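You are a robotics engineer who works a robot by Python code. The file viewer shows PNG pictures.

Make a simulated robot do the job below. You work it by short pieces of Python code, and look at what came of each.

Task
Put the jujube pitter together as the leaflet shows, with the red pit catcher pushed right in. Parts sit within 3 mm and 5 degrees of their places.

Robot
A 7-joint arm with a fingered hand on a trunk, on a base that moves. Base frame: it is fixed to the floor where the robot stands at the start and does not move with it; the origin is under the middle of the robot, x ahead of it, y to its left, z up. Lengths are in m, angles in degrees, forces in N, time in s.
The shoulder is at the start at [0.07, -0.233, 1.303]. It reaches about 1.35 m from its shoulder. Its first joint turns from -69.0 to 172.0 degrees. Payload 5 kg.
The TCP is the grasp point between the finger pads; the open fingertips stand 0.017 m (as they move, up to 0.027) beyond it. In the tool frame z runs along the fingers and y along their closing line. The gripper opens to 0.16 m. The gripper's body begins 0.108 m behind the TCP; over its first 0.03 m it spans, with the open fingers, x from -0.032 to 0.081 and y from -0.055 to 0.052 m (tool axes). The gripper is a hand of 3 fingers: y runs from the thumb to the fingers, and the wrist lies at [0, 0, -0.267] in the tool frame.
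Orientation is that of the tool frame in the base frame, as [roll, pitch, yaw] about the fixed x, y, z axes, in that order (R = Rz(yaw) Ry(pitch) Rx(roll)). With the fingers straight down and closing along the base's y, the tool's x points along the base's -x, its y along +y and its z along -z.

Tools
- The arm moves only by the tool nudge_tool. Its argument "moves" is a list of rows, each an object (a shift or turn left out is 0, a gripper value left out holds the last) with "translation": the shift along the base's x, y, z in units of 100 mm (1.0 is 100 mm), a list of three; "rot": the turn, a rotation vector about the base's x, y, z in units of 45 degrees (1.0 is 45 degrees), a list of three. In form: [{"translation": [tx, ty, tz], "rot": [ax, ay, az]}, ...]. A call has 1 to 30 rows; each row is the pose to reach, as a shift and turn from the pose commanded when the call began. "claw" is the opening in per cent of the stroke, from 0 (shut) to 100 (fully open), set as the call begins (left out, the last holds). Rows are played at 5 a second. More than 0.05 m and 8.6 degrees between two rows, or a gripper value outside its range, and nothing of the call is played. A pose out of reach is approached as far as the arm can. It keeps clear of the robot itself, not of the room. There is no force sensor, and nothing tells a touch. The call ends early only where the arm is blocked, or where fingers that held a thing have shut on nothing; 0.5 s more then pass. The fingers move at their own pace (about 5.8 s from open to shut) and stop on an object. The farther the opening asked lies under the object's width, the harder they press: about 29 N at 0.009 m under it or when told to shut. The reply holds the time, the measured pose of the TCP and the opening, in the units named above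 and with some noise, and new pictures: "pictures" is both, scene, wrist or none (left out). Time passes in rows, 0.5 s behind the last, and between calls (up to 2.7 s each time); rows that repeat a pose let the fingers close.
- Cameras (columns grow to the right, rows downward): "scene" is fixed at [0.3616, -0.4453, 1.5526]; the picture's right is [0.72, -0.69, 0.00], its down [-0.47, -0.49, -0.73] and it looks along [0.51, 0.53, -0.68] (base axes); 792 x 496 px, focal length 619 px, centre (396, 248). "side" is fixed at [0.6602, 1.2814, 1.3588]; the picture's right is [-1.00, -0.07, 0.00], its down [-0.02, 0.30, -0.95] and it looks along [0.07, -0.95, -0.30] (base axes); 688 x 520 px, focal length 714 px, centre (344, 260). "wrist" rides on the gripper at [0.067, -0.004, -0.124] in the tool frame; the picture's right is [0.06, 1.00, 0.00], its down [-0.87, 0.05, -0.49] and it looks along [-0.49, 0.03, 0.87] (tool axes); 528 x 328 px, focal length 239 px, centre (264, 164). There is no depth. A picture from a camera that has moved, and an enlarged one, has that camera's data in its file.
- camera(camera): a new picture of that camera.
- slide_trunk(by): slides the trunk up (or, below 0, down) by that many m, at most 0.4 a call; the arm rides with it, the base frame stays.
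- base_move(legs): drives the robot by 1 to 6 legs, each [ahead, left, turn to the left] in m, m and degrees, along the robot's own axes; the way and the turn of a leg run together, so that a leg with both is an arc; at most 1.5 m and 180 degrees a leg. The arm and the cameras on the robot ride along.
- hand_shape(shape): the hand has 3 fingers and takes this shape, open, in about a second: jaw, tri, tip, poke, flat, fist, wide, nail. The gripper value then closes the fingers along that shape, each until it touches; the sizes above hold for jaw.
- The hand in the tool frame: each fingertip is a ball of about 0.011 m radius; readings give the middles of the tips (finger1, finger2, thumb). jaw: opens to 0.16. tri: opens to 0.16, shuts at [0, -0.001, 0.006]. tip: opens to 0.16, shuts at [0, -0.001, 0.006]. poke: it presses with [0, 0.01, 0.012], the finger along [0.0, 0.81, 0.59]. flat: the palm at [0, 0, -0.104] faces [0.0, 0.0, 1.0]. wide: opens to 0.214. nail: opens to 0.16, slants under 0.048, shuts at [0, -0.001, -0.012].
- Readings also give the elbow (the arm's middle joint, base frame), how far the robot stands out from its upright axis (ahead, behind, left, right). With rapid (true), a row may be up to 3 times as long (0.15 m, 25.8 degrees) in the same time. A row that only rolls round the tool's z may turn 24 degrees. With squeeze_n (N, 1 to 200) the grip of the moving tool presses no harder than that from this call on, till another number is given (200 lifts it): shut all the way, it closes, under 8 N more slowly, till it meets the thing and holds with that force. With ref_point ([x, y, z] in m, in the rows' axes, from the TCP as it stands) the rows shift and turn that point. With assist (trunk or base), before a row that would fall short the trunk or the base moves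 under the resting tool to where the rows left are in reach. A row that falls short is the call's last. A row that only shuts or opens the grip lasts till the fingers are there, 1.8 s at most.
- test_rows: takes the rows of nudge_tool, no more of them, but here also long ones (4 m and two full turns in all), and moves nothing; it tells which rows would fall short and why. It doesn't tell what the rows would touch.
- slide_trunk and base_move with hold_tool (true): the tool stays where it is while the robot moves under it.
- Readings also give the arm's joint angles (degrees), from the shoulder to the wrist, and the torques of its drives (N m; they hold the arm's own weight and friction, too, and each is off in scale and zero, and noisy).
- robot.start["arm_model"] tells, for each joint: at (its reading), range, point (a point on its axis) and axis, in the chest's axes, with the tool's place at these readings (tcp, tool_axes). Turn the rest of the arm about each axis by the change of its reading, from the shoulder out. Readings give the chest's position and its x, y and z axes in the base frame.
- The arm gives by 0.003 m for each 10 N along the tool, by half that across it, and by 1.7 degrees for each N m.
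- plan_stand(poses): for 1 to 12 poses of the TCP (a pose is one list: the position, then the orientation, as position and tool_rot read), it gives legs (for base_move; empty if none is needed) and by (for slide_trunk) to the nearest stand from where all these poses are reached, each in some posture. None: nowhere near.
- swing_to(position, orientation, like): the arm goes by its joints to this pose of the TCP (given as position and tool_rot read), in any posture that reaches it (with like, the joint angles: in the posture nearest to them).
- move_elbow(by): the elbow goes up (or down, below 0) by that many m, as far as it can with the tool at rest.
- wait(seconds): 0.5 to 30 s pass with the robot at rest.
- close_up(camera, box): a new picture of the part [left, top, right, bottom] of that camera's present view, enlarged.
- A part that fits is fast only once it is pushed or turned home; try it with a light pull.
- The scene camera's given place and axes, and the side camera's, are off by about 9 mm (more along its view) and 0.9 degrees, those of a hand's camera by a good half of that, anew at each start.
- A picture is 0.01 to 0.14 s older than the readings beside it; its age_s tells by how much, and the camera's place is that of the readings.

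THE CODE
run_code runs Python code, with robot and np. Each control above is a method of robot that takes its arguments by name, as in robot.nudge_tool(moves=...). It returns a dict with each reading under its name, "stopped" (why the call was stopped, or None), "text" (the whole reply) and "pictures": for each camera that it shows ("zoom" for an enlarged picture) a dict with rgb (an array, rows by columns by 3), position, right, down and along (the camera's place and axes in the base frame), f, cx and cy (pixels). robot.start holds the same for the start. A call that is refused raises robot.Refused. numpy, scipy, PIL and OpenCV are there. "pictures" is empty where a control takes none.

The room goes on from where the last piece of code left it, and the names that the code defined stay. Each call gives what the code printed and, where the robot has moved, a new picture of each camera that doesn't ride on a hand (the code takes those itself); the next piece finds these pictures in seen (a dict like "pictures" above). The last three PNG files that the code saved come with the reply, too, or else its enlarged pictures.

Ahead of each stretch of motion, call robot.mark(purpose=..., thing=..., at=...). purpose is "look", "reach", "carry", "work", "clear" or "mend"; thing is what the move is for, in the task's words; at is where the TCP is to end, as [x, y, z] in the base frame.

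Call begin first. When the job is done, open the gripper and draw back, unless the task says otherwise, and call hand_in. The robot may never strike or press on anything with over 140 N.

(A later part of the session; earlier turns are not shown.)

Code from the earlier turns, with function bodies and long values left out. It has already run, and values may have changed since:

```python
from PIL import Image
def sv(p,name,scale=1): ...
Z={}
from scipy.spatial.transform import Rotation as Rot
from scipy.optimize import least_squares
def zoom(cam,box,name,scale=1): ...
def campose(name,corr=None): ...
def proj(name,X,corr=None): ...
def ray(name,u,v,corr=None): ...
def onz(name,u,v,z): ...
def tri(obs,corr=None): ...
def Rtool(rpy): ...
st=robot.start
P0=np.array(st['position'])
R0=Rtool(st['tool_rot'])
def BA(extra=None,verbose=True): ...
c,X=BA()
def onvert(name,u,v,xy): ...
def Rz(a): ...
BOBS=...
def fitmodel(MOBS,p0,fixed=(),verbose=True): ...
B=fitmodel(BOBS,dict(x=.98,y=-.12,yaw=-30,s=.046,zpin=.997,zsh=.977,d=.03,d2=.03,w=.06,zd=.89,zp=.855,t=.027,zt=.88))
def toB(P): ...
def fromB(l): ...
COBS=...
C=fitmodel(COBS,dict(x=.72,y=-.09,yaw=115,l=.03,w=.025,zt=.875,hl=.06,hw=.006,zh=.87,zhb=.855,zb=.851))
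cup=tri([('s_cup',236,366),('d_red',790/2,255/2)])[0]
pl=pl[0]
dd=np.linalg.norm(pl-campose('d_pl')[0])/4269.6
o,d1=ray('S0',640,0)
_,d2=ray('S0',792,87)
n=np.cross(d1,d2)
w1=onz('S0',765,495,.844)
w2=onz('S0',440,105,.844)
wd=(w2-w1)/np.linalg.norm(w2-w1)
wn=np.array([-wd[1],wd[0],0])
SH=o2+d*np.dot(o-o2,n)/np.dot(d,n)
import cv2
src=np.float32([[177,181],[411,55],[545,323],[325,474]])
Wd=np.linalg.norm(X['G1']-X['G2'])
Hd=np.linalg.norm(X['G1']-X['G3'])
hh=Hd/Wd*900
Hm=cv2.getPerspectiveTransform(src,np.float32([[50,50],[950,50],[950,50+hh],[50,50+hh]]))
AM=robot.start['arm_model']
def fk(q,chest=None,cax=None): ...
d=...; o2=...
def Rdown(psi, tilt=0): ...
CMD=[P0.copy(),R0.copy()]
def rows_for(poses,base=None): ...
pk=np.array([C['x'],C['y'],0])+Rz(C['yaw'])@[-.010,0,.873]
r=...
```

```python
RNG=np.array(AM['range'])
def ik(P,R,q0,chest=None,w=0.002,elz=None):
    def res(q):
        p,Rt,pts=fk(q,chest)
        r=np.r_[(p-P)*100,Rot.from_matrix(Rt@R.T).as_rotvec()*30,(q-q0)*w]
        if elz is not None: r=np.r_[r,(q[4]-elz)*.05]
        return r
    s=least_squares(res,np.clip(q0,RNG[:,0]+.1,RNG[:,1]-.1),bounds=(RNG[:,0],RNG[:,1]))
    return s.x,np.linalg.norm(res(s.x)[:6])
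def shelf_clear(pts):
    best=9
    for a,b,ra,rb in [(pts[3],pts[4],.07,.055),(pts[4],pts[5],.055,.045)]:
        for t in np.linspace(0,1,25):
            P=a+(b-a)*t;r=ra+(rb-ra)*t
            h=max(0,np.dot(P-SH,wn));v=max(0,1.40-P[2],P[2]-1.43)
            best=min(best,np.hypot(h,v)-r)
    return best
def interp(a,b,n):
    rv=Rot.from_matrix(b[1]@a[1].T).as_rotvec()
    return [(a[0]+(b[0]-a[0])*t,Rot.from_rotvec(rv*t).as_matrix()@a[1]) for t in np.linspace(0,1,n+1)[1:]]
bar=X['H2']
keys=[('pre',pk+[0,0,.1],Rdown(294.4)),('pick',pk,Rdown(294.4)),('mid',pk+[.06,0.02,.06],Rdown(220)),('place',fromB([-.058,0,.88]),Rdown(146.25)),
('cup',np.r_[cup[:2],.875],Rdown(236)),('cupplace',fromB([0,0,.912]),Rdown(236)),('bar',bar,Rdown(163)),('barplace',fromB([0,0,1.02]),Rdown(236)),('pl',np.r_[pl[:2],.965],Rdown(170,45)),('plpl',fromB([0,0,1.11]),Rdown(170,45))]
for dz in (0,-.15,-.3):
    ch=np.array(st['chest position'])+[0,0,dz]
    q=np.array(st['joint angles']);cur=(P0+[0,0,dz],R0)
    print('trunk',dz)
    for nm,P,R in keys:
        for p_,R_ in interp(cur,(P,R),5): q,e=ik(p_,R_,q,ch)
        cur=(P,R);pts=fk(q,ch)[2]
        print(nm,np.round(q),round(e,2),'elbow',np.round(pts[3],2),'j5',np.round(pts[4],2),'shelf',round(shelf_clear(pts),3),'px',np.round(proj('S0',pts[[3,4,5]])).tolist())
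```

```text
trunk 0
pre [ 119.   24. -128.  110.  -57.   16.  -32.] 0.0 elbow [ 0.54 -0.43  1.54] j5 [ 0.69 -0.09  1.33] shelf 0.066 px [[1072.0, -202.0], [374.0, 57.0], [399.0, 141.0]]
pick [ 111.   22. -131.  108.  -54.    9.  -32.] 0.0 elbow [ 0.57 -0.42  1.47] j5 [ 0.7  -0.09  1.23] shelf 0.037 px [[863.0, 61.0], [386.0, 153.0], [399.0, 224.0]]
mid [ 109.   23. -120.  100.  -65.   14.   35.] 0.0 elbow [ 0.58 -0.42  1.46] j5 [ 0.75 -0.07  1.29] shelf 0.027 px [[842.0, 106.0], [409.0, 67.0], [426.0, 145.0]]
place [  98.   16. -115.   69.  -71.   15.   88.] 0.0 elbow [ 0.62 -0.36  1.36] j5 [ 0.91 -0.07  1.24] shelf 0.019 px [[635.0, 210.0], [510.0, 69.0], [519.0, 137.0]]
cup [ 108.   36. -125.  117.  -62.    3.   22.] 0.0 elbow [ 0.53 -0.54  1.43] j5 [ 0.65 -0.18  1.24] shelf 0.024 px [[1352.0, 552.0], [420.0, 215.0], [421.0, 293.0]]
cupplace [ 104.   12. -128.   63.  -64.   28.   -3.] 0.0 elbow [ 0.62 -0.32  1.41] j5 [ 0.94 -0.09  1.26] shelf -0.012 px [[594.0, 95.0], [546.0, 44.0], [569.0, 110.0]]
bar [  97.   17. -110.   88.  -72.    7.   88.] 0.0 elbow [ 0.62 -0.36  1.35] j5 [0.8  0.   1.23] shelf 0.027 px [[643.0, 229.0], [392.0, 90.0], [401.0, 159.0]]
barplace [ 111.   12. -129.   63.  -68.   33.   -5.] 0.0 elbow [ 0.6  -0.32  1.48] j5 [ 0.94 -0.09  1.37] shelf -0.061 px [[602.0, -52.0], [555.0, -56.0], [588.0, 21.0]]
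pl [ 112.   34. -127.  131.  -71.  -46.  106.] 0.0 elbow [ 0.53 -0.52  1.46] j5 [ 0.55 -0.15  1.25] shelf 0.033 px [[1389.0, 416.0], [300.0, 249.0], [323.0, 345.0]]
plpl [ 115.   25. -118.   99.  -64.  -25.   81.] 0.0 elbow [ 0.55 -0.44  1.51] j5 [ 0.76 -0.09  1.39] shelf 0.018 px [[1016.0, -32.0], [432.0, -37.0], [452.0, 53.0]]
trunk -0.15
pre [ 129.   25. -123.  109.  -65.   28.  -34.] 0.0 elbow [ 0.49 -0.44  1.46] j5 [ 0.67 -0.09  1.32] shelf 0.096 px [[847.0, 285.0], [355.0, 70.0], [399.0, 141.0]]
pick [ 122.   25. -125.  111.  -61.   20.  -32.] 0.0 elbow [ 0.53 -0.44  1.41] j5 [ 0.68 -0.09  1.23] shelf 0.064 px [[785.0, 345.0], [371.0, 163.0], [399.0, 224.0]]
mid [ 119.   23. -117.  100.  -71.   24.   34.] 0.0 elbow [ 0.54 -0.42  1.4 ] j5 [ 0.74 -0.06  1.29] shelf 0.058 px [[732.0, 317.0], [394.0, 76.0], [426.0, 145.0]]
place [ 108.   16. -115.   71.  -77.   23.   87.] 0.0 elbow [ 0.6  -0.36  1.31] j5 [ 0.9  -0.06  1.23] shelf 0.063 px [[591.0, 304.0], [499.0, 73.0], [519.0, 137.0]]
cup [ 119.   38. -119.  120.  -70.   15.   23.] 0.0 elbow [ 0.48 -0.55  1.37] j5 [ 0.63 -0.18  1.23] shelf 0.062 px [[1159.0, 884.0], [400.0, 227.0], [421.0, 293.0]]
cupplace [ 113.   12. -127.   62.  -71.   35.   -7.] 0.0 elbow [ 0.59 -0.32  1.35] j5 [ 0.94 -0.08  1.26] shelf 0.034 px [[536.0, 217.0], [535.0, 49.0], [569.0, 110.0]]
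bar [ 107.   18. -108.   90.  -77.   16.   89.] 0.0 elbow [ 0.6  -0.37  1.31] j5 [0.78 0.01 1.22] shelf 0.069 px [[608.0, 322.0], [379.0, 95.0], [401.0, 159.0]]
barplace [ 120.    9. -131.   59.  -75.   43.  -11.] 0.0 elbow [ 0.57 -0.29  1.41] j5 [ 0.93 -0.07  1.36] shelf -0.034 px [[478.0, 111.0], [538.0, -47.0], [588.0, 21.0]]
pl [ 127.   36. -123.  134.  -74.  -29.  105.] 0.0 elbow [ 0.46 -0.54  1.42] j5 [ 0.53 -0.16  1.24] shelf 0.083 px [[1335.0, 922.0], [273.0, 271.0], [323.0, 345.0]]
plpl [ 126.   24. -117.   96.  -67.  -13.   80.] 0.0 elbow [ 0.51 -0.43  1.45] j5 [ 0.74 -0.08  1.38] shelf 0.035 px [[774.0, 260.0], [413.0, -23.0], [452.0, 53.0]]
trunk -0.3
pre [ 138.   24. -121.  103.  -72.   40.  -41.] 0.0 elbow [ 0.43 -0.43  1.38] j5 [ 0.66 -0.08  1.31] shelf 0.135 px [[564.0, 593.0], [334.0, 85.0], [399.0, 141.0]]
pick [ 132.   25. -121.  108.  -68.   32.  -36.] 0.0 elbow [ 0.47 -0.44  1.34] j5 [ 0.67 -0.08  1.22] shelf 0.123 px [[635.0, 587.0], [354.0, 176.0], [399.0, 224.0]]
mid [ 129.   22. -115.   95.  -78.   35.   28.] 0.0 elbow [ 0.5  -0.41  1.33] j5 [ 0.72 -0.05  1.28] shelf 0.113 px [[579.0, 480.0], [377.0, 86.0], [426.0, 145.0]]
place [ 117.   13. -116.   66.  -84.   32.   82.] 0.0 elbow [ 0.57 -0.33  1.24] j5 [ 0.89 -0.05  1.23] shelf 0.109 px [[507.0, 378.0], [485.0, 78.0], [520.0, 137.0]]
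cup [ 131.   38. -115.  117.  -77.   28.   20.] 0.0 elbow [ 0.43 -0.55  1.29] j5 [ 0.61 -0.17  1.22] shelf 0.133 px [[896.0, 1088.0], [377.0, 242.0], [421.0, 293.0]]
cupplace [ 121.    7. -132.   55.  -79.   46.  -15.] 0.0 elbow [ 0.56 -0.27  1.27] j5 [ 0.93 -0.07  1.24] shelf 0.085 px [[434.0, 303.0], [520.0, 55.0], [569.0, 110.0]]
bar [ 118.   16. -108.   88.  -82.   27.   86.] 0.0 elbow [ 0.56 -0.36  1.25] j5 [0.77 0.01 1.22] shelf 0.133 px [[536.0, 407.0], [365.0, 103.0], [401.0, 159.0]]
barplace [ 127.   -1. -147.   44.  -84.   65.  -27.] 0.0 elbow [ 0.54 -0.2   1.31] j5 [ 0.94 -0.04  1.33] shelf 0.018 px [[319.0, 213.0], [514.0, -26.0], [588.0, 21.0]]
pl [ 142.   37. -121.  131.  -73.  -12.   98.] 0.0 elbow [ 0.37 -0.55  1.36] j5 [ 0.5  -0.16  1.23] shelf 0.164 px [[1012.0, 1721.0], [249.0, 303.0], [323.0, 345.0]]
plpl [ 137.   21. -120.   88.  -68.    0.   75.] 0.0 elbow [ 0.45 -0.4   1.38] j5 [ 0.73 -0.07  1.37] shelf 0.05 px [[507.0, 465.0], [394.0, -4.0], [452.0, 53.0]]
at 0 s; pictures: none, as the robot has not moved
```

```python
keys=[('pre',pk+[0,0,.1],Rdown(294.4)),('pick',pk,Rdown(294.4)),('mid',pk+[.06,0.02,.06],Rdown(220)),('place',fromB([-.058,0,.88]),Rdown(146.25)),
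('cuppre',np.r_[cup[:2],.93],Rdown(200)),('cup',np.r_[cup[:2],.875],Rdown(200)),('cupplace',fromB([0,0,.912]),Rdown(200)),('bar',bar,Rdown(163)),('barup',bar+[.08,-.05,.15],Rdown(200)),('barplace',fromB([0,0,1.02]),Rdown(236)),('pl',np.r_[pl[:2],.965],Rdown(170,45)),('plpl',fromB([0,0,1.11]),Rdown(170,45))]
for dz in (0,.12,.22):
    ch=np.array(st['chest position'])+[0,0,dz]
    q=np.array([30,0,-20,80,0,100,-100.]);cur=keys[0][1:]
    best=None
    for q7 in (-120,0,120):
      for q6 in (-100,100):
        qq,e=ik(*cur,np.array([30,0,-10,80,0,q6,q7]),ch)
        if best is None or e+abs(qq[2])*.001<best[1]: best=(qq,e+abs(qq[2])*.001)
    q=best[0]
    print('trunk',dz)
    for nm,P,R in keys:
        for p_,R_ in interp(cur,(P,R),5): q,e=ik(p_,R_,q,ch)
        cur=(P,R);pts=fk(q,ch)[2]
        print(nm,np.round(q),round(e,2),'elbow',np.round(pts[3],2),'j5',np.round(pts[4],2),'shelf',round(shelf_clear(pts),3),'px',np.round(proj('S0',pts[[3,4,5]])).tolist())
zoom('scene',[600,0,792,120],'s_shelf')
zoom('side',[500,0,688,300],'d_rob')
```

```text
trunk 0
pre [  18.   -4.  -12.  121.   -0. -115.  168.] 14.62 elbow [ 0.28 -0.19  0.78] j5 [ 0.58 -0.12  1.08] shelf 0.262 px [[147.0, 752.0], [319.0, 353.0], [354.0, 263.0]]
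pick [  15.   -3.  -12.  115.   -0. -115.  168.] 9.69 elbow [ 0.25 -0.19  0.77] j5 [ 0.59 -0.12  1.02] shelf 0.309 px [[129.0, 781.0], [332.0, 377.0], [370.0, 295.0]]
mid [  31.   10.  -32.  102.   83. -115.  172.] 19.74 elbow [ 0.38 -0.31  0.84] j5 [ 0.68 -0.09  1.03] shelf 0.284 px [[307.0, 762.0], [375.0, 305.0], [450.0, 291.0]]
place [109. -23. 147.  68.  53.  34. 167.] 2.76 elbow [ 0.58 -0.03  1.44] j5 [ 0.93 -0.15  1.22] shelf 0.036 px [[186.0, -83.0], [573.0, 99.0], [548.0, 136.0]]
cuppre [126. -23. 147. 117.  51.  14.  80.] 7.16 elbow [ 0.51 -0.03  1.59] j5 [ 0.66 -0.29  1.28] shelf 0.077 px [[-17.0, -416.0], [550.0, 235.0], [524.0, 297.0]]
cup [120. -23. 147. 115.  51.  10.  80.] 7.08 elbow [ 0.54 -0.03  1.54] j5 [ 0.67 -0.29  1.23] shelf 0.099 px [[75.0, -284.0], [541.0, 285.0], [514.0, 341.0]]
cupplace [110. -22. 147.  66.  50.  36. 112.] 0.0 elbow [ 0.58 -0.04  1.46] j5 [ 0.94 -0.15  1.26] shelf 0.01 px [[191.0, -104.0], [591.0, 71.0], [569.0, 110.0]]
bar [106. -23. 147.  68.  67.  34. 159.] 11.9 elbow [ 0.58 -0.03  1.42] j5 [ 0.92 -0.15  1.19] shelf 0.059 px [[201.0, -49.0], [564.0, 127.0], [522.0, 159.0]]
barup [118. -23. 147.  69.  66.  40. 122.] 5.96 elbow [ 0.55 -0.03  1.52] j5 [ 0.93 -0.15  1.35] shelf -0.054 px [[109.0, -230.0], [602.0, -26.0], [557.0, 24.0]]
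barplace [117. -22. 145.  66.  57.  40.  80.] 0.0 elbow [ 0.56 -0.04  1.51] j5 [ 0.94 -0.16  1.36] shelf -0.059 px [[133.0, -212.0], [621.0, -31.0], [588.0, 20.0]]
pl [124. -23. 147. 134.  52. -47.  85.] 8.54 elbow [ 0.53 -0.03  1.57] j5 [ 0.53 -0.3   1.24] shelf 0.17 px [[26.0, -357.0], [433.0, 390.0], [405.0, 449.0]]
plpl [130. -23. 147.  94.  42.  -5. 117.] 12.03 elbow [ 0.5  -0.03  1.61] j5 [ 0.8  -0.24  1.4 ] shelf -0.056 px [[-95.0, -518.0], [636.0, -17.0], [629.0, 60.0]]
trunk 0.12
pre [  15.   -3.  -12.  114.   -0. -115.  168.] 8.68 elbow [ 0.25 -0.19  0.89] j5 [ 0.59 -0.12  1.13] shelf 0.214 px [[85.0, 761.0], [327.0, 304.0], [370.0, 212.0]]
pick [  14.   -3.  -12.  107.   -0. -115.  168.] 3.56 elbow [ 0.24 -0.2   0.89] j5 [ 0.62 -0.11  1.07] shelf 0.262 px [[77.0, 774.0], [344.0, 329.0], [388.0, 249.0]]
mid [  29.    9.  -34.   93.   84. -115.  172.] 14.17 elbow [ 0.37 -0.3   0.95] j5 [ 0.7  -0.07  1.08] shelf 0.244 px [[268.0, 734.0], [376.0, 262.0], [454.0, 247.0]]
place [100. -23. 147.  65.  46.  29. 165.] 1.87 elbow [ 0.59 -0.03  1.48] j5 [ 0.92 -0.13  1.23] shelf 0.02 px [[193.0, -161.0], [559.0, 94.0], [539.0, 138.0]]
cuppre [114. -23. 147. 112.  49.   5.  81.] 6.87 elbow [ 0.56 -0.03  1.61] j5 [ 0.67 -0.29  1.28] shelf 0.061 px [[79.0, -470.0], [555.0, 219.0], [520.0, 295.0]]
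cup [108. -23. 147. 109.  48.   2.  82.] 6.6 elbow [ 0.58 -0.03  1.56] j5 [ 0.68 -0.28  1.23] shelf 0.082 px [[139.0, -326.0], [541.0, 269.0], [508.0, 336.0]]
cupplace [101. -21. 147.  62.  44.  32. 111.] 0.0 elbow [ 0.6  -0.05  1.49] j5 [ 0.94 -0.15  1.26] shelf -0.011 px [[217.0, -181.0], [590.0, 66.0], [569.0, 110.0]]
bar [ 97. -23. 147.  64.  59.  30. 156.] 10.81 elbow [ 0.6  -0.03  1.46] j5 [ 0.91 -0.13  1.19] shelf 0.048 px [[205.0, -113.0], [546.0, 127.0], [509.0, 164.0]]
barup [109. -23. 147.  68.  59.  35. 118.] 6.12 elbow [ 0.58 -0.03  1.57] j5 [ 0.93 -0.15  1.35] shelf -0.059 px [[128.0, -353.0], [600.0, -27.0], [559.0, 30.0]]
barplace [109. -22. 145.  65.  51.  34.  78.] 0.0 elbow [ 0.58 -0.04  1.56] j5 [ 0.94 -0.15  1.36] shelf -0.059 px [[145.0, -338.0], [617.0, -39.0], [588.0, 20.0]]
pl [110. -23. 147. 127.  50. -56.  88.] 8.68 elbow [ 0.58 -0.03  1.57] j5 [ 0.55 -0.3   1.24] shelf 0.145 px [[125.0, -360.0], [453.0, 369.0], [410.0, 446.0]]
plpl [120. -23. 147.  94.  39. -15. 116.] 12.15 elbow [ 0.54 -0.03  1.66] j5 [ 0.81 -0.24  1.4 ] shelf -0.056 px [[-23.0, -680.0], [640.0, -19.0], [628.0, 72.0]]
trunk 0.22
pre [  14.   -3.  -12.  107.   -0. -115.  168.] 3.56 elbow [ 0.24 -0.2   0.99] j5 [ 0.62 -0.11  1.17] shelf 0.174 px [[29.0, 750.0], [338.0, 257.0], [387.0, 169.0]]
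pick [  13.   -3.  -12.   99.   -0. -112.  168.] 0.0 elbow [ 0.23 -0.2   0.98] j5 [ 0.63 -0.11  1.11] shelf 0.237 px [[17.0, 767.0], [350.0, 298.0], [399.0, 224.0]]
mid [  29.    7.  -34.   83.   84. -115.  172.] 9.33 elbow [ 0.37 -0.28  1.05] j5 [ 0.72 -0.05  1.11] shelf 0.21 px [[230.0, 675.0], [379.0, 222.0], [460.0, 206.0]]
place [ 92. -23. 147.  61.  39.  26. 165.] 0.41 elbow [ 0.6  -0.03  1.51] j5 [ 0.9  -0.12  1.23] shelf 0.016 px [[187.0, -223.0], [538.0, 90.0], [524.0, 137.0]]
cuppre [104. -23. 147. 106.  47.   0.  84.] 6.3 elbow [ 0.59 -0.03  1.62] j5 [ 0.68 -0.27  1.28] shelf 0.053 px [[121.0, -502.0], [550.0, 206.0], [513.0, 290.0]]
cup [ 99. -23. 147. 102.  45.  -2.  86.] 5.81 elbow [ 0.59 -0.03  1.57] j5 [ 0.69 -0.26  1.23] shelf 0.076 px [[160.0, -357.0], [531.0, 255.0], [499.0, 329.0]]
cupplace [ 93. -19. 147.  54.  41.  31. 111.] 0.0 elbow [ 0.61 -0.07  1.52] j5 [ 0.94 -0.15  1.26] shelf -0.023 px [[244.0, -224.0], [590.0, 64.0], [569.0, 110.0]]
bar [ 89. -23. 147.  59.  51.  28. 154.] 9.16 elbow [ 0.6  -0.03  1.48] j5 [ 0.89 -0.11  1.19] shelf 0.047 px [[196.0, -163.0], [522.0, 124.0], [491.0, 165.0]]
barup [102. -23. 147.  66.  53.  31. 115.] 5.54 elbow [ 0.59 -0.03  1.6 ] j5 [ 0.92 -0.14  1.36] shelf -0.059 px [[136.0, -450.0], [588.0, -30.0], [552.0, 33.0]]
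barplace [101. -21. 145.  62.  47.  32.  76.] 0.0 elbow [ 0.6  -0.05  1.6 ] j5 [ 0.94 -0.15  1.37] shelf -0.059 px [[168.0, -432.0], [616.0, -43.0], [588.0, 20.0]]
pl [100. -23. 147. 120.  44. -60.  95.] 8.95 elbow [ 0.59 -0.03  1.58] j5 [ 0.57 -0.3   1.25] shelf 0.131 px [[154.0, -382.0], [462.0, 345.0], [421.0, 439.0]]
plpl [111. -23. 147.  91.  35. -20. 118.] 11.83 elbow [ 0.57 -0.03  1.68] j5 [ 0.81 -0.23  1.4 ] shelf -0.056 px [[29.0, -777.0], [632.0, -22.0], [621.0, 76.0]]
s_shelf (496, 792, 3) 2555.1 -841.5 1023.0
d_rob (520, 688, 3) 1238.2 91.7 450.7
at 0 s; pictures: s_shelf.png, d_rob.png
```

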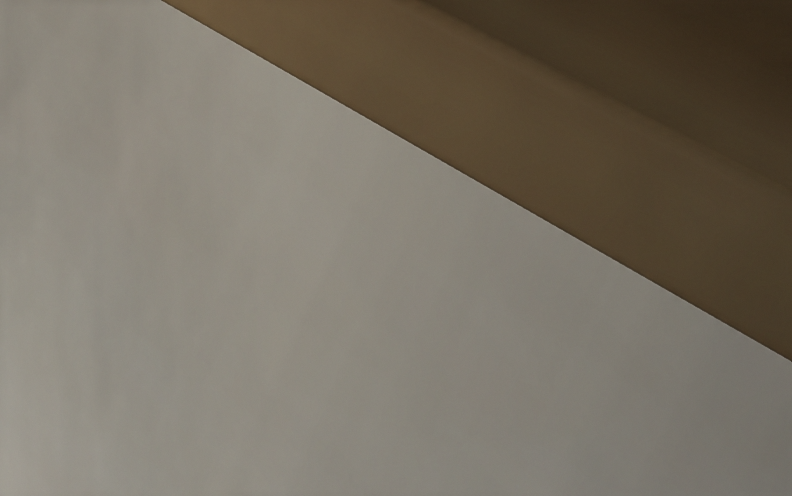

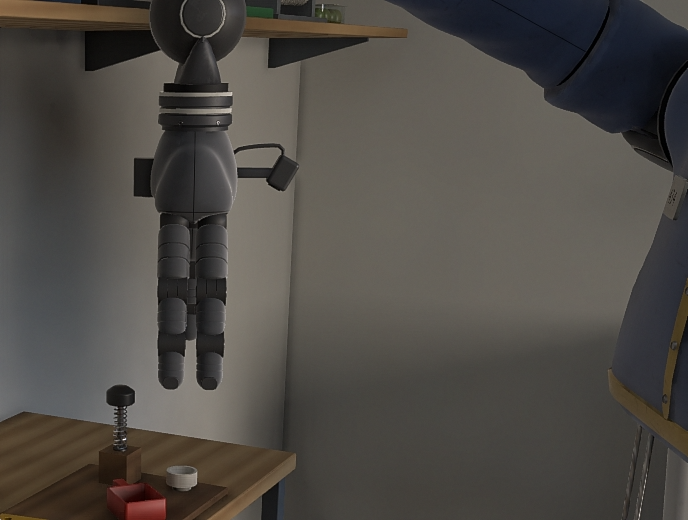

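```python
def stand(bx,by,h,dz):
    R=Rz(h); return np.array([bx,by,dz])+R@np.array(st['chest position']),(R@np.array(st['chest axes']).T).T
def ik2(P,R,q0,S,q5=0):
    def res(q):
        p,Rt,pts=fk(q,*S)
        return np.r_[(p-P)*100,Rot.from_matrix(Rt@R.T).as_rotvec()*30,(q[4]-q5)*.01]
    s=least_squares(res,q0); return s.x,np.linalg.norm(res(s.x)[:6])
def segdist(a,b,c,d):
    A=a+np.linspace(0,1,30)[:,None]*(b-a);Cc=c+np.linspace(0,1,60)[:,None]*(d-c)
    return np.min(np.linalg.norm(A[:,None]-Cc[None],axis=2))
so=campose('S0')[0]
keys=[('pre',pk+[0,0,.06],Rdown(114.4)),('pick',pk+[0,0,.008],Rdown(114.4)),('place',fromB([-.058,0,.888]),Rdown(-33.75)),
('cuppre',np.r_[cup[:2],.91],Rdown(15)),('cup',np.r_[cup[:2],.88],Rdown(15)),('cupplace',fromB([0,0,.917]),Rdown(56)),('barpre',bar+[0,0,.06],Rdown(-17)),('barup',bar+[.08,-.05,.15],Rdown(20)),('barplace',fromB([0,0,1.027]),Rdown(56)),('pl',np.r_[pl[:2],1.03],Rdown(-25,-30)),('plpl',fromB([0,0,1.11]),Rdown(-25,-30))]
for sp in [(0,0,0,.22),(.1,.35,-20,.22),(.2,.5,-30,.22),(.3,.6,-35,.22)]:
    S=stand(*sp);print(sp,'shoulder',fk(st['joint angles'],*S)[2][1])
    for nm,P,R in keys:
        psi=np.degrees(np.arctan2(R[1,0],R[0,0]))
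        q,e=ik2(P,R,np.array([30,0,0,80,0,-100,90+sp[2]-psi]),S)
        pts=fk(q,*S)[2]
        print('  ',nm,np.round(q),round(e,2),'elbow',np.round(pts[3],2),'shelf',round(shelf_clear(pts),3),'view',round(segdist(pts[3],pts[5],so,P),3),round(segdist(pts[1],pts[3],so,P),3),'leaf',round(segdist(pts[3],pts[5],X['LTR'],X['LBR']),3))
```

```text
(0, 0, 0, 0.22) shoulder [ 0.071  -0.2327  1.5232]
   pre [  15.   -3.  -12.  103.   -0. -118.  -12.] 0.0 elbow [ 0.25 -0.19  0.99] shelf 0.183 view 0.084 0.35 leaf 0.29
   pick [  13.   -3.  -12.   99.    0. -112.  -12.] 0.0 elbow [ 0.23 -0.2   0.99] shelf 0.23 view 0.084 0.352 leaf 0.275
   place [  35.   -6.   -8.   66.   -0. -102.  133.] 0.0 elbow [ 0.42 -0.17  1.09] shelf 0.2 view 0.087 0.277 leaf 0.148
   cuppre [   8.   -1.   -5.  110.    0. -117.   80.] 0.0 elbow [ 0.18 -0.22  0.97] shelf 0.211 view 0.077 0.36 leaf 0.378
   cup [   6.   -1.   -5.  108.   -0. -114.   80.] 0.0 elbow [ 0.17 -0.22  0.97] shelf 0.237 view 0.076 0.361 leaf 0.37
   cupplace [  41.   -5.   -5.   60.   -0. -101.   41.] 0.0 elbow [ 0.47 -0.18  1.13] shelf 0.171 view 0.088 0.251 leaf 0.189
   barpre [  25.   -7.  -16.   86.    0. -112.  124.] 0.0 elbow [ 0.34 -0.15  1.03] shelf 0.171 view 0.089 0.323 leaf 0.173
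   barup [  35.   -7.  -10.   81.   -0. -116.   82.] 0.0 elbow [ 0.42 -0.16  1.09] shelf 0.072 view 0.086 0.298 leaf 0.214
   barplace [  44.   -5.   -5.   67.   -0. -111.   41.] 0.0 elbow [ 0.48 -0.18  1.14] shelf 0.061 view 0.086 0.257 leaf 0.248
   pl [  14.   19.  -24.  120.    0. -105.  139.] 0.0 elbow [ 0.23 -0.4   1.01] shelf 0.18 view 0.112 0.339 leaf 0.419
   plpl [  39.    7.  -26.   89.    0. -101.  136.] 0.0 elbow [ 0.45 -0.28  1.11] shelf 0.014 view 0.105 0.291 leaf 0.276
(0.1, 0.35, -20, 0.22) shoulder [0.0871 0.107  1.5232]
   pre [  15.   -1.   -2.  103.   -0. -118.  -42.] 0.0 elbow [0.26 0.05 0.99] shelf 0.183 view 0.136 0.444 leaf 0.29
   pick [  13.   -1.   -2.   99.   -0. -112.  -42.] 0.0 elbow [0.24 0.06 0.99] shelf 0.23 view 0.134 0.455 leaf 0.275
   place [  34.   -4.   -6.   68.    0. -102.  111.] 0.0 elbow [0.43 0.03 1.08] shelf 0.2 view 0.145 0.383 leaf 0.146
   cuppre [  12.    1.    7.  104.    0. -116.   48.] 0.0 elbow [0.23 0.04 0.98] shelf 0.211 view 0.122 0.463 leaf 0.378
   cup [  11.    1.    7.  102.    0. -113.   48.] 0.0 elbow [0.22 0.04 0.98] shelf 0.237 view 0.12 0.47 leaf 0.37
   cupplace [  42.   -4.   -4.   58.   -0. -100.   20.] 0.0 elbow [0.48 0.01 1.13] shelf 0.171 view 0.149 0.361 leaf 0.173
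   barpre [  21.   -4.  -11.   93.    0. -114.   98.] 0.0 elbow [0.33 0.07 1.01] shelf 0.171 view 0.144 0.417 leaf 0.173
   barup [  33.   -5.   -7.   84.    0. -118.   59.] 0.0 elbow [0.42 0.04 1.07] shelf 0.072 view 0.144 0.387 leaf 0.211
   barplace [  44.   -4.   -4.   66.   -0. -110.   20.] 0.0 elbow [0.49 0.   1.15] shelf 0.061 view 0.149 0.357 leaf 0.225
   pl [ 11.   1.   6. 115.  -0. -97.  89.] 0.0 elbow [0.22 0.05 0.98] shelf 0.18 view 0.147 0.551 leaf 0.419
   plpl [ 34.   2. -13.  91.   0. -96. 107.] 0.0 elbow [ 0.41 -0.02  1.08] shelf 0.014 view 0.169 0.445 leaf 0.272
(0.2, 0.5, -30, 0.22) shoulder [0.1451 0.263  1.5232]
   pre [  16.    1.    2.  101.    0. -117.  -56.] 0.0 elbow [0.31 0.16 0.99] shelf 0.183 view 0.152 0.468 leaf 0.29
   pick [  14.    0.    2.   98.   -0. -112.  -56.] 0.0 elbow [0.29 0.17 0.99] shelf 0.23 view 0.148 0.483 leaf 0.275
   place [  34.   -3.   -5.   69.    0. -103.  100.] 0.0 elbow [0.46 0.12 1.08] shelf 0.2 view 0.163 0.432 leaf 0.14
   cuppre [  16.    3.   10.   99.    0. -115.   34.] 0.0 elbow [0.29 0.14 0.99] shelf 0.211 view 0.133 0.483 leaf 0.378
   cup [  15.    3.   10.   97.    0. -112.   34.] 0.0 elbow [0.28 0.14 0.99] shelf 0.237 view 0.13 0.492 leaf 0.37
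   cupplace [  41.   -4.   -4.   59.   -0. -100.    9.] 0.0 elbow [0.51 0.1  1.13] shelf 0.171 view 0.167 0.414 leaf 0.157
   barpre [  20.   -3.   -8.   95.    0. -115.   85.] 0.0 elbow [0.36 0.18 1.01] shelf 0.171 view 0.162 0.453 leaf 0.173
   barup [  32.   -4.   -6.   86.    0. -118.   47.] 0.0 elbow [0.45 0.13 1.07] shelf 0.072 view 0.163 0.424 leaf 0.205
   barplace [  44.   -4.   -4.   67.    0. -111.    9.] 0.0 elbow [0.52 0.09 1.15] shelf 0.061 view 0.169 0.405 leaf 0.208
   pl [ 17.  -7.  19. 111.   0. -97.  66.] 0.0 elbow [0.35 0.21 1.  ] shelf 0.18 view 0.147 0.569 leaf 0.416
   plpl [ 33.  -3.  -5.  92.  -0. -95.  91.] 0.0 elbow [0.45 0.12 1.07] shelf 0.014 view 0.181 0.508 leaf 0.261
(0.3, 0.6, -35, 0.22) shoulder [0.2247 0.3687 1.5232]
   pre [  16.    2.    8.  101.   -0. -117.  -68.] 0.0 elbow [0.37 0.23 1.  ] shelf 0.183 view 0.16 0.479 leaf 0.29
   pick [  14.    2.    8.   97.    0. -112.  -68.] 0.0 elbow [0.35 0.25 0.99] shelf 0.23 view 0.155 0.498 leaf 0.275
   place [  32.   -1.   -2.   72.    0. -104.   91.] 0.0 elbow [0.5  0.19 1.06] shelf 0.2 view 0.172 0.465 leaf 0.131
   cuppre [  17.    5.   16.   96.    0. -114.   23.] 0.0 elbow [0.35 0.2  1.  ] shelf 0.211 view 0.138 0.494 leaf 0.372
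   cup [  16.    5.   16.   94.    0. -111.   23.] 0.0 elbow [0.35 0.21 1.  ] shelf 0.237 view 0.134 0.504 leaf 0.365
   cupplace [  39.   -1.   -2.   63.    0. -102.    1.] 0.0 elbow [0.55 0.16 1.11] shelf 0.171 view 0.176 0.45 leaf 0.14
   barpre [  18.   -1.   -2.   98.   -0. -116.   75.] 0.0 elbow [0.4  0.26 1.  ] shelf 0.171 view 0.172 0.471 leaf 0.173
   barup [  30.   -1.   -2.   89.   -0. -120.   38.] 0.0 elbow [0.49 0.2  1.06] shelf 0.072 view 0.174 0.444 leaf 0.198
   barplace [  42.   -1.   -2.   71.    0. -112.    1.] 0.0 elbow [0.56 0.15 1.13] shelf 0.061 view 0.179 0.435 leaf 0.19
   pl [  22.   -9.   30.  108.    0. -100.   50.] 0.0 elbow [0.46 0.29 1.02] shelf 0.18 view 0.147 0.562 leaf 0.377
   plpl [ 32.  -5.   4.  95.   0. -97.  78.] 0.0 elbow [0.52 0.22 1.07] shelf 0.014 view 0.185 0.541 leaf 0.246
at 0 s; pictures: none, as the robot has not moved
```

```python
for sp in [(0,.3,-18,.23),(0.05,.42,-25,.23),(-.04,.22,-12,.23)]:
    S=stand(*sp);print(sp,'shoulder',fk(st['joint angles'],*S)[2][1])
    for nm,P,R in keys:
        psi=np.degrees(np.arctan2(R[1,0],R[0,0]))
        q,e=ik2(P,R,np.array([30,0,0,80,0,-100,90+sp[2]-psi]),S)
        pts=fk(q,*S)[2]
        print('  ',nm,np.round(q),round(e,2),'elbow',np.round(pts[3],2),'shelf',round(shelf_clear(pts),3),'view',round(segdist(pts[3],pts[5],so,P),3),'leaf',round(segdist(pts[3],pts[5],X['LTR'],X['LBR']),3))
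sp=(0,.3,-18,.23);S=stand(*sp)
def Rlean(psi,lean,az):
    # lean the wrist towards azimuth az by lean degrees
    ax=np.array([-np.sin(np.radians(az)),np.cos(np.radians(az)),0])
    return Rot.from_rotvec(ax*np.radians(lean)).as_matrix()@Rdown(psi)
print(Rlean(100,20,180)@[0,0,-1])
qa=np.array(st['joint angles'])
Pa,Ra,_=fk(qa,*S)
def ikS(P,R,q0,S):
    def res(q):
        p,Rt,pts=fk(q,*S); return np.r_[(p-P)*100,Rot.from_matrix(Rt@R.T).as_rotvec()*30,(q-q0)*.002]
    return least_squares(res,q0).x
qh=ikS(Pa-[0,0,.23],Ra,qa,S)
for nm,qs in (('ride',qa),('hold',qh)):
  for goal in [(np.array([.71,-.08,1.0]),Rlean(114.4,15,165))]:
    qb,e=ik2(*goal,np.array([30,0,0,80,0,-100,-40]),S)
    print(nm,np.round(qs),np.round(qb))
    A=fk(qs,*S)[0]
    for t in np.linspace(0,1,11):
        p,R,pts=fk(qs+(qb-qs)*t,*S)
        print('  ',round(t,1),p,'dev',round(segdist(A,goal[0],p,p),3),'z',np.round(R[:,2],2),'el',np.round(pts[3],2),'wr',np.round(pts[5],2),'shelf',round(shelf_clear(pts),3))
```

```text
(0, 0.3, -18, 0.23) shoulder [-0.0044  0.0567  1.5332]
   pre [  22.   -2.   -6.   92.    0. -114.  -36.] 0.0 elbow [0.23 0.01 1.03] shelf 0.183 view 0.132 leaf 0.29
   pick [  20.   -2.   -6.   88.   -0. -108.  -36.] 0.0 elbow [0.22 0.01 1.02] shelf 0.23 view 0.129 leaf 0.275
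   place [ 45.  -7.  -7.  48.  -0. -93. 115.] 0.0 elbow [ 0.42 -0.01  1.16] shelf 0.195 view 0.148 leaf 0.148
   cuppre [  18.    1.    2.   95.    0. -113.   55.] 0.0 elbow [ 0.19 -0.01  1.01] shelf 0.211 view 0.117 leaf 0.378
   cup [  17.    0.    2.   92.   -0. -110.   55.] 0.0 elbow [ 0.19 -0.01  1.01] shelf 0.237 view 0.114 leaf 0.37
   cupplace [ 55.  -6.  -5.  33.  -0. -88.  24.] 0.0 elbow [ 0.47 -0.03  1.24] shelf 0.146 view 0.159 leaf 0.183
   barpre [  29.   -7.  -12.   79.   -0. -108.  103.] 0.0 elbow [0.31 0.03 1.06] shelf 0.171 view 0.143 leaf 0.173
   barup [  41.   -7.   -8.   69.   -0. -110.   63.] 0.0 elbow [0.39 0.01 1.14] shelf 0.072 view 0.147 leaf 0.214
   barplace [  55.   -6.   -5.   45.    0. -100.   24.] 0.0 elbow [ 0.47 -0.03  1.24] shelf 0.061 view 0.158 leaf 0.243
   pl [ 17.   4.  -3. 107.  -0. -94. 100.] 0.0 elbow [ 0.17 -0.04  1.01] shelf 0.18 view 0.147 leaf 0.419
   plpl [ 42.  -0. -17.  77.   0. -90. 112.] 0.0 elbow [ 0.38 -0.06  1.14] shelf 0.014 view 0.168 leaf 0.276
(0.05, 0.42, -25, 0.23) shoulder [0.016  0.1791 1.5332]
   pre [  23.   -1.   -3.   90.   -0. -113.  -46.] 0.0 elbow [0.26 0.09 1.03] shelf 0.183 view 0.145 leaf 0.29
   pick [  22.   -1.   -3.   86.   -0. -108.  -46.] 0.0 elbow [0.24 0.09 1.03] shelf 0.23 view 0.141 leaf 0.275
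   place [ 46.  -6.  -6.  46.  -0. -92. 108.] 0.0 elbow [0.43 0.06 1.17] shelf 0.194 view 0.163 leaf 0.146
   cuppre [  21.    2.    4.   90.   -0. -111.   46.] 0.0 elbow [0.22 0.06 1.02] shelf 0.211 view 0.127 leaf 0.378
   cup [  20.    1.    4.   88.    0. -108.   46.] 0.0 elbow [0.22 0.07 1.02] shelf 0.237 view 0.124 leaf 0.37
   cupplace [ 57.  -7.  -4.  28.   0. -86.  17.] 0.0 elbow [0.49 0.03 1.26] shelf 0.14 view 0.175 leaf 0.178
   barpre [  29.   -6.  -11.   79.    0. -109.   94.] 0.0 elbow [0.32 0.11 1.06] shelf 0.171 view 0.157 leaf 0.173
   barup [  41.   -7.   -8.   68.   -0. -110.   55.] 0.0 elbow [0.41 0.08 1.14] shelf 0.072 view 0.162 leaf 0.213
   barplace [ 56.  -7.  -4.  42.   0. -99.  17.] 0.0 elbow [0.48 0.04 1.25] shelf 0.061 view 0.175 leaf 0.238
   pl [ 20.  -1.   5. 103.   0. -92.  84.] 0.0 elbow [0.22 0.09 1.02] shelf 0.18 view 0.147 leaf 0.419
   plpl [ 41.  -2. -12.  76.   0. -88. 102.] 0.0 elbow [0.39 0.04 1.14] shelf 0.014 view 0.179 leaf 0.274
(-0.04, 0.22, -12, 0.23) shoulder [-0.0189 -0.0224  1.5332]
   pre [  22.   -2.   -6.   91.    0. -114.  -30.] 0.0 elbow [ 0.23 -0.05  1.03] shelf 0.183 view 0.122 leaf 0.29
   pick [  20.   -2.   -6.   88.   -0. -108.  -30.] 0.0 elbow [ 0.21 -0.04  1.02] shelf 0.23 view 0.12 leaf 0.275
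   place [ 46.  -6.  -6.  46.  -0. -92. 120.] 0.0 elbow [ 0.41 -0.05  1.17] shelf 0.193 view 0.139 leaf 0.148
   cuppre [  17.    0.    1.   96.    0. -113.   62.] 0.0 elbow [ 0.18 -0.07  1.01] shelf 0.211 view 0.108 leaf 0.378
   cup [  16.    0.    1.   94.   -0. -110.   62.] 0.0 elbow [ 0.17 -0.07  1.  ] shelf 0.237 view 0.107 leaf 0.37
   cupplace [ 56.  -5.  -4.  31.   0. -87.  29.] 0.0 elbow [ 0.46 -0.07  1.25] shelf 0.143 view 0.15 leaf 0.186
   barpre [  30.   -7.  -12.   77.    0. -108.  108.] 0.0 elbow [ 0.3  -0.01  1.07] shelf 0.171 view 0.134 leaf 0.173
   barup [  42.   -7.   -8.   67.   -0. -110.   68.] 0.0 elbow [ 0.39 -0.04  1.14] shelf 0.072 view 0.136 leaf 0.214
   barplace [ 55.  -5.  -4.  44.   0. -99.  29.] 0.0 elbow [ 0.46 -0.07  1.25] shelf 0.061 view 0.147 leaf 0.247
   pl [ 17.   8.  -8. 107.  -0. -95. 111.] 0.0 elbow [ 0.16 -0.14  1.01] shelf 0.18 view 0.145 leaf 0.419
   plpl [ 43.   2. -19.  76.  -0. -90. 119.] 0.0 elbow [ 0.38 -0.11  1.15] shelf 0.014 view 0.158 leaf 0.276
[-0.342   0.      0.9397]
ride [ 117.   -1. -101.   95.  -76.   26.   96.] [  17.   -1.   -8.  106.   -0. -108.  -34.]
   0.0 [0.6905 0.323  1.359 ] dev 0.0 z [ 0. -0. -1.] el [ 0.49 -0.05  1.78] wr [0.69 0.32 1.63] shelf 0.318
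   0.1 [0.7066 0.4392 1.3428] dev 0.118 z [ 0.12  0.28 -0.95] el [ 0.52 -0.06  1.7 ] wr [0.68 0.37 1.6 ] shelf 0.33
   0.2 [0.7245 0.5369 1.3718] dev 0.217 z [ 0.23  0.55 -0.8 ] el [ 0.54 -0.07  1.61] wr [0.66 0.39 1.59] shelf 0.261
   0.3 [0.757  0.5904 1.4326] dev 0.285 z [ 0.37  0.73 -0.58] el [ 0.54 -0.07  1.52] wr [0.66 0.4  1.59] shelf 0.217
   0.4 [0.81   0.5829 1.4973] dev 0.318 z [ 0.54  0.77 -0.34] el [ 0.53 -0.07  1.43] wr [0.67 0.38 1.59] shelf 0.213
   0.5 [0.8764 0.5122 1.5331] dev 0.317 z [ 0.73  0.66 -0.18] el [ 0.51 -0.07  1.34] wr [0.68 0.34 1.58] shelf 0.237
   0.6 [0.9364 0.3917 1.5146] dev 0.299 z [ 0.89  0.43 -0.16] el [ 0.47 -0.06  1.25] wr [0.7  0.28 1.56] shelf 0.225
   0.7 [0.9646 0.2461 1.4331] dev 0.294 z [ 0.94  0.17 -0.3 ] el [ 0.42 -0.05  1.17] wr [0.71 0.2  1.51] shelf 0.187
   0.8 [0.9394 0.1043 1.3007] dev 0.262 z [ 0.84 -0.04 -0.54] el [ 0.35 -0.03  1.11] wr [0.72 0.11 1.45] shelf 0.15
   0.9 [ 0.8519 -0.0092  1.1452] dev 0.16 z [ 0.59 -0.13 -0.8 ] el [ 0.28 -0.01  1.05] wr [0.69 0.02 1.36] shelf 0.137
   1.0 [ 0.71 -0.08  1.  ] dev 0.0 z [ 0.25 -0.07 -0.97] el [0.19 0.01 1.01] wr [ 0.64 -0.06  1.26] shelf 0.19
hold [ 103.   -3. -111.   95.  -67.   10.   98.] [  17.   -1.   -8.  106.   -0. -108.  -34.]
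   0.0 [0.6905 0.323  1.129 ] dev 0.0 z [ 0. -0. -1.] el [ 0.54 -0.05  1.64] wr [0.69 0.32 1.4 ] shelf 0.261
   0.1 [0.6946 0.4604 1.1425] dev 0.138 z [ 0.12  0.29 -0.95] el [ 0.55 -0.05  1.57] wr [0.66 0.38 1.4 ] shelf 0.24
   0.2 [0.7105 0.5653 1.2004] dev 0.253 z [ 0.25  0.55 -0.8 ] el [ 0.55 -0.05  1.49] wr [0.64 0.42 1.41] shelf 0.215
   0.3 [0.7468 0.6172 1.2829] dev 0.337 z [ 0.4   0.7  -0.59] el [ 0.53 -0.05  1.41] wr [0.64 0.43 1.44] shelf 0.22
   0.4 [0.803  0.6055 1.3616] dev 0.383 z [ 0.58  0.71 -0.4 ] el [ 0.51 -0.05  1.34] wr [0.65 0.42 1.47] shelf 0.246
   0.5 [0.8679 0.5324 1.4088] dev 0.392 z [ 0.76  0.58 -0.29] el [ 0.48 -0.04  1.27] wr [0.67 0.38 1.48] shelf 0.267
   0.6 [0.9219 0.4125 1.4052] dev 0.371 z [ 0.88  0.37 -0.29] el [ 0.44 -0.04  1.2 ] wr [0.69 0.31 1.48] shelf 0.237
   0.7 [0.9437 0.2686 1.3466] dev 0.338 z [ 0.9   0.14 -0.42] el [ 0.39 -0.03  1.14] wr [0.7  0.23 1.46] shelf 0.208
   0.8 [0.9172 0.1256 1.2441] dev 0.277 z [ 0.78 -0.04 -0.62] el [ 0.33 -0.02  1.09] wr [0.71 0.14 1.41] shelf 0.165
   0.9 [0.837  0.0051 1.1199] dev 0.159 z [ 0.55 -0.12 -0.83] el [ 0.27 -0.    1.04] wr [0.69 0.04 1.34] shelf 0.149
   1.0 [ 0.71 -0.08  1.  ] dev 0.0 z [ 0.25 -0.07 -0.97] el [0.19 0.01 1.01] wr [ 0.64 -0.06  1.26] shelf 0.19
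at 0 s; pictures: none, as the robot has not moved
```

```python
from scipy.optimize import minimize
sp=(0.02,.32,-20,.23);S=stand(*sp)
Pa,Ra,_=fk(qa,*S); qh=ikS(Pa-[0,0,.23],Ra,qa,S)
A=fk(qh,*S)[0]; print(A,qh)
pre=pk+[0,0,.06]
def ptseg(p,a,b):
    t=np.clip(np.dot(p-a,b-a)/np.dot(b-a,b-a),0,1);return np.linalg.norm(a+t*(b-a)-p)
out=[]
for lean in (25,35,45,55):
  for az in (160,190,220):
    for G in ([.68,.0,1.0],[.68,.1,1.03],[.68,.2,1.06],[.70,.3,1.1]):
        G=np.array(G);R=Rlean(114.4,lean,az)
        qb,e=ik2(G,R,np.array([30,0,0,80,0,-70,-40]),S,q5=-(az-160)*.8)
        Ps=np.array([fk(qh+(qb-qh)*t,*S)[0] for t in np.linspace(0,1,15)])
        out.append((round(max(ptseg(p,A,G) for p in Ps),3),lean,az,G.tolist(),np.round(qb).tolist()))
for o_ in sorted(out)[:12]: print(o_)
```

```text
[0.7109 0.3189 1.129 ] [ 102.5619   -3.4247 -110.9329   94.8194  -67.4663   10.4556   98.0346]
(np.float64(0.072), 55, 190, [0.68, 0.2, 1.06], [99.0, 11.0, -141.0, 125.0, -3.0, -67.0, 118.0])
(np.float64(0.094), 55, 160, [0.68, 0.1, 1.03], [62.0, 31.0, -104.0, 122.0, 0.0, -90.0, 58.0])
(np.float64(0.121), 55, 160, [0.68, 0.2, 1.06], [58.0, 21.0, -99.0, 121.0, -0.0, -100.0, 54.0])
(np.float64(0.124), 55, 190, [0.7, 0.3, 1.1], [53.0, 22.0, -85.0, 123.0, -24.0, -76.0, 78.0])
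(np.float64(0.147), 45, 160, [0.68, 0.1, 1.03], [34.0, 29.0, -68.0, 122.0, -0.0, -91.0, 27.0])
(np.float64(0.154), 45, 160, [0.68, 0.0, 1.0], [23.0, 33.0, -54.0, 120.0, 0.0, -81.0, 16.0])
(np.float64(0.171), 45, 160, [0.68, 0.2, 1.06], [40.0, 20.0, -76.0, 121.0, 0.0, -100.0, 32.0])
(np.float64(0.176), 55, 160, [0.7, 0.3, 1.1], [56.0, 10.0, -93.0, 116.0, 0.0, -106.0, 49.0])
(np.float64(0.219), 45, 160, [0.7, 0.3, 1.1], [43.0, 9.0, -77.0, 116.0, -0.0, -107.0, 33.0])
(np.float64(0.237), 35, 160, [0.68, 0.1, 1.03], [19.0, 17.0, -46.0, 120.0, 0.0, -97.0, 4.0])
(np.float64(0.238), 35, 160, [0.68, 0.2, 1.06], [27.0, 12.0, -58.0, 119.0, -0.0, -104.0, 14.0])
(np.float64(0.253), 55, 190, [0.68, 0.1, 1.03], [4.0, 19.0, -28.0, 124.0, -24.0, -59.0, 21.0])
at 0 s; pictures: none, as the robot has not moved
```

```python
Gend=np.array([.705,-.065,.975]);Rend=Rlean(114.4,8,168)
qe,e=ik2(Gend,Rend,np.array([30,0,0,80,0,-100,-40]),S);print(qe,e)
def pathinfo(qs,n=9):
    L=0;Aa=0;devs=[]
    for a,b in zip(qs[:-1],qs[1:]):
        F=[fk(a+(b-a)*t,*S) for t in np.linspace(0,1,n)]
        Ps=np.array([f[0] for f in F]);L+=np.linalg.norm(np.diff(Ps,axis=0),axis=1).sum()
        Aa+=sum(Rot.from_matrix(f[1]@g[1].T).magnitude() for f,g in zip(F[1:],F[:-1]))
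        devs.append(max(ptseg(p,Ps[0],Ps[-1]) for p in Ps))
    return L,Aa,devs
def cost(q):
    L,Aa,d=pathinfo([qh,q,qe],7);return L+0.12*Aa
res_=[]
for q0 in ([62,31,-104,122,0,-90,58],[60,10,-80,100,-50,-60,60],[80,10,-100,110,-70,-40,100]):
    s=minimize(cost,np.array(q0,float),bounds=[(a+8,b-8) for a,b in RNG],method='L-BFGS-B',options=dict(maxiter=60,eps=.05))
    print(np.round(s.x),pathinfo([qh,s.x,qe]));res_.append((s.fun,s.x))
qm=min(res_,key=lambda a:a[0])[1]
for a,b in ((qh,qm),(qm,qe)):
    for t in np.linspace(0,1,7):
        p,R,pts=fk(a+(b-a)*t,*S)
        print('  ',round(t,1),p,'z',np.round(R[:,2],2),'psi',round(np.degrees(np.arctan2(R[1,0],R[0,0]))),'el',np.round(pts[3],2),'wr',np.round(pts[5],2),'shelf',round(shelf_clear(pts),3))
```

```text
[  17.712    -2.5515   -8.1634  102.3987   -0.     -112.2677  -35.8456] 1.4277428273642323e-10
[  38.   17.  -67.  109.  -76. -107.   79.] (np.float64(0.6194886904521627), 2.3895901669210335, [np.float64(0.09828909621113963), np.float64(0.0761852178345008)])
[  39.   17.  -67.  109.  -76. -107.   79.] (np.float64(0.6194544467868686), 2.3898616554487546, [np.float64(0.09831277555934784), np.float64(0.07624114373159403)])
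[  39.   17.  -67.  109.  -76. -107.   79.] (np.float64(0.6194761191228375), 2.3896881832562062, [np.float64(0.09834302154581394), np.float64(0.07619039285728196)])
   0.0 [0.7109 0.3189 1.129 ] z [ 0. -0. -1.] psi 160 el [ 0.55 -0.05  1.64] wr [0.71 0.32 1.4 ] shelf 0.241
   0.2 [0.7301 0.3474 1.0873] z [ 0.19  0.09 -0.98] psi 161 el [ 0.55 -0.08  1.54] wr [0.68 0.32 1.35] shelf 0.219
   0.3 [0.7511 0.3562 1.0624] z [ 0.37  0.13 -0.92] psi 157 el [ 0.53 -0.11  1.44] wr [0.65 0.32 1.31] shelf 0.2
   0.5 [0.7693 0.3366 1.0473] z [ 0.54  0.1  -0.83] psi 149 el [ 0.5  -0.13  1.35] wr [0.62 0.31 1.27] shelf 0.227
   0.7 [0.7767 0.2858 1.0354] z [ 0.68 -0.01 -0.73] psi 139 el [ 0.44 -0.15  1.26] wr [0.6  0.29 1.23] shelf 0.29
   0.8 [0.7634 0.2078 1.0235] z [ 0.75 -0.21 -0.62] psi 127 el [ 0.38 -0.16  1.18] wr [0.56 0.26 1.19] shelf 0.317
   1.0 [0.7219 0.1131 1.014 ] z [ 0.74 -0.44 -0.5 ] psi 115 el [ 0.29 -0.16  1.11] wr [0.52 0.23 1.15] shelf 0.356
   0.0 [0.7219 0.1131 1.014 ] z [ 0.74 -0.44 -0.5 ] psi 115 el [ 0.29 -0.16  1.11] wr [0.52 0.23 1.15] shelf 0.356
   0.2 [0.747  0.1047 1.0409] z [ 0.66 -0.49 -0.57] psi 114 el [ 0.29 -0.13  1.09] wr [0.57 0.24 1.19] shelf 0.32
   0.3 [0.7628 0.0817 1.0567] z [ 0.55 -0.5  -0.67] psi 114 el [ 0.28 -0.1   1.07] wr [0.62 0.22 1.24] shelf 0.289
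   0.5 [0.7675 0.0483 1.0584] z [ 0.43 -0.46 -0.78] psi 115 el [ 0.26 -0.07  1.05] wr [0.65 0.17 1.27] shelf 0.26
   0.7 [0.7599 0.0093 1.0447] z [ 0.31 -0.36 -0.88] psi 115 el [ 0.25 -0.03  1.04] wr [0.68 0.11 1.28] shelf 0.21
   0.8 [ 0.7391 -0.03    1.0162] z [ 0.2  -0.21 -0.96] psi 115 el [0.23 0.   1.02] wr [0.68 0.03 1.27] shelf 0.181
   1.0 [ 0.705 -0.065  0.975] z [ 0.14 -0.03 -0.99] psi 114 el [0.21 0.04 1.01] wr [ 0.67 -0.06  1.24] shelf 0.186
at 0 s; pictures: none, as the robot has not moved
```

```python
LOG=[]
def show(r):
    LOG.append(r)
    for k in ('stopped','t','position','tool_rot','width','fingertips','joint angles','joint torques','elbow','robot x, y, heading','chest position'):
        if k in r: print(k,':',r[k])
    if r.get('stopped'): print(r['text'])
print([robot.camera(camera='wrist')['pictures']['wrist']['position'] for i in range(3)])
robot.mark(purpose='reach',thing='red pit catcher',at=[float(v) for v in pk])
r=robot.base_move(legs=[[-0.034,0.258,-15]]); show(r); print(r['text'][:300])
if not r['stopped']:
    r=robot.slide_trunk(by=0.23,hold_tool=True); show(r)
```

```text
[array([0.5862, 0.2291, 1.2501]), array([0.5862, 0.2291, 1.2501]), array([0.5862, 0.2291, 1.2501])]
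stopped : None
t : 2.0
position : [0.6909, 0.3111, 1.1262]
tool_rot : [179.9, -0.2, 164.9]
width : 0.16
fingertips : [[0.0154, 0.0908, 0.0064], [-0.0142, 0.09, 0.0057], [0.0005, -0.0917, 0.0043]]
joint angles : [117.2, -0.9, -101.0, 94.6, -76.3, 26.1, 96.0]
joint torques : [42.83, 10.21, 18.73, -11.53, 0.13, 0.14, 0.22]
elbow : [0.5021, -0.0725, 1.5546]
robot x, y, heading : [-0.0059, 0.2547, -15.1]
chest position : [0.0051, 0.2533, 1.3035]
t: 2.0
position: [0.6909, 0.3111, 1.1262]
tool_rot: [179.9, -0.2, 164.9]
width: 0.16
shape: jaw
fingertips: [[0.0154, 0.0908, 0.0064], [-0.0142, 0.09, 0.0057], [0.0005, -0.0917, 0.0043]]
joint angles: [117.2, -0.9, -101.0, 94.6, -76.3, 26.1, 96.0]
joint torques: [42.83, 10.21, 18.73, -11.53, 0.13, 0
stopped : None
t : 5.9
position : [0.6916, 0.3119, 1.1249]
tool_rot : [180.0, -0.1, 164.9]
width : 0.1599
fingertips : [[0.0154, 0.0908, 0.0064], [-0.0142, 0.09, 0.0057], [0.0005, -0.0917, 0.0043]]
joint angles : [102.9, -3.4, -111.0, 94.9, -67.3, 10.8, 98.1]
joint torques : [44.97, 6.8, 18.94, -7.35, -0.19, 0.31, 0.37]
elbow : [0.5528, -0.0657, 1.6425]
robot x, y, heading : [-0.0059, 0.2543, -15.1]
chest position : [0.0063, 0.2539, 1.5306]
at 6 s; pictures: scene, side
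```

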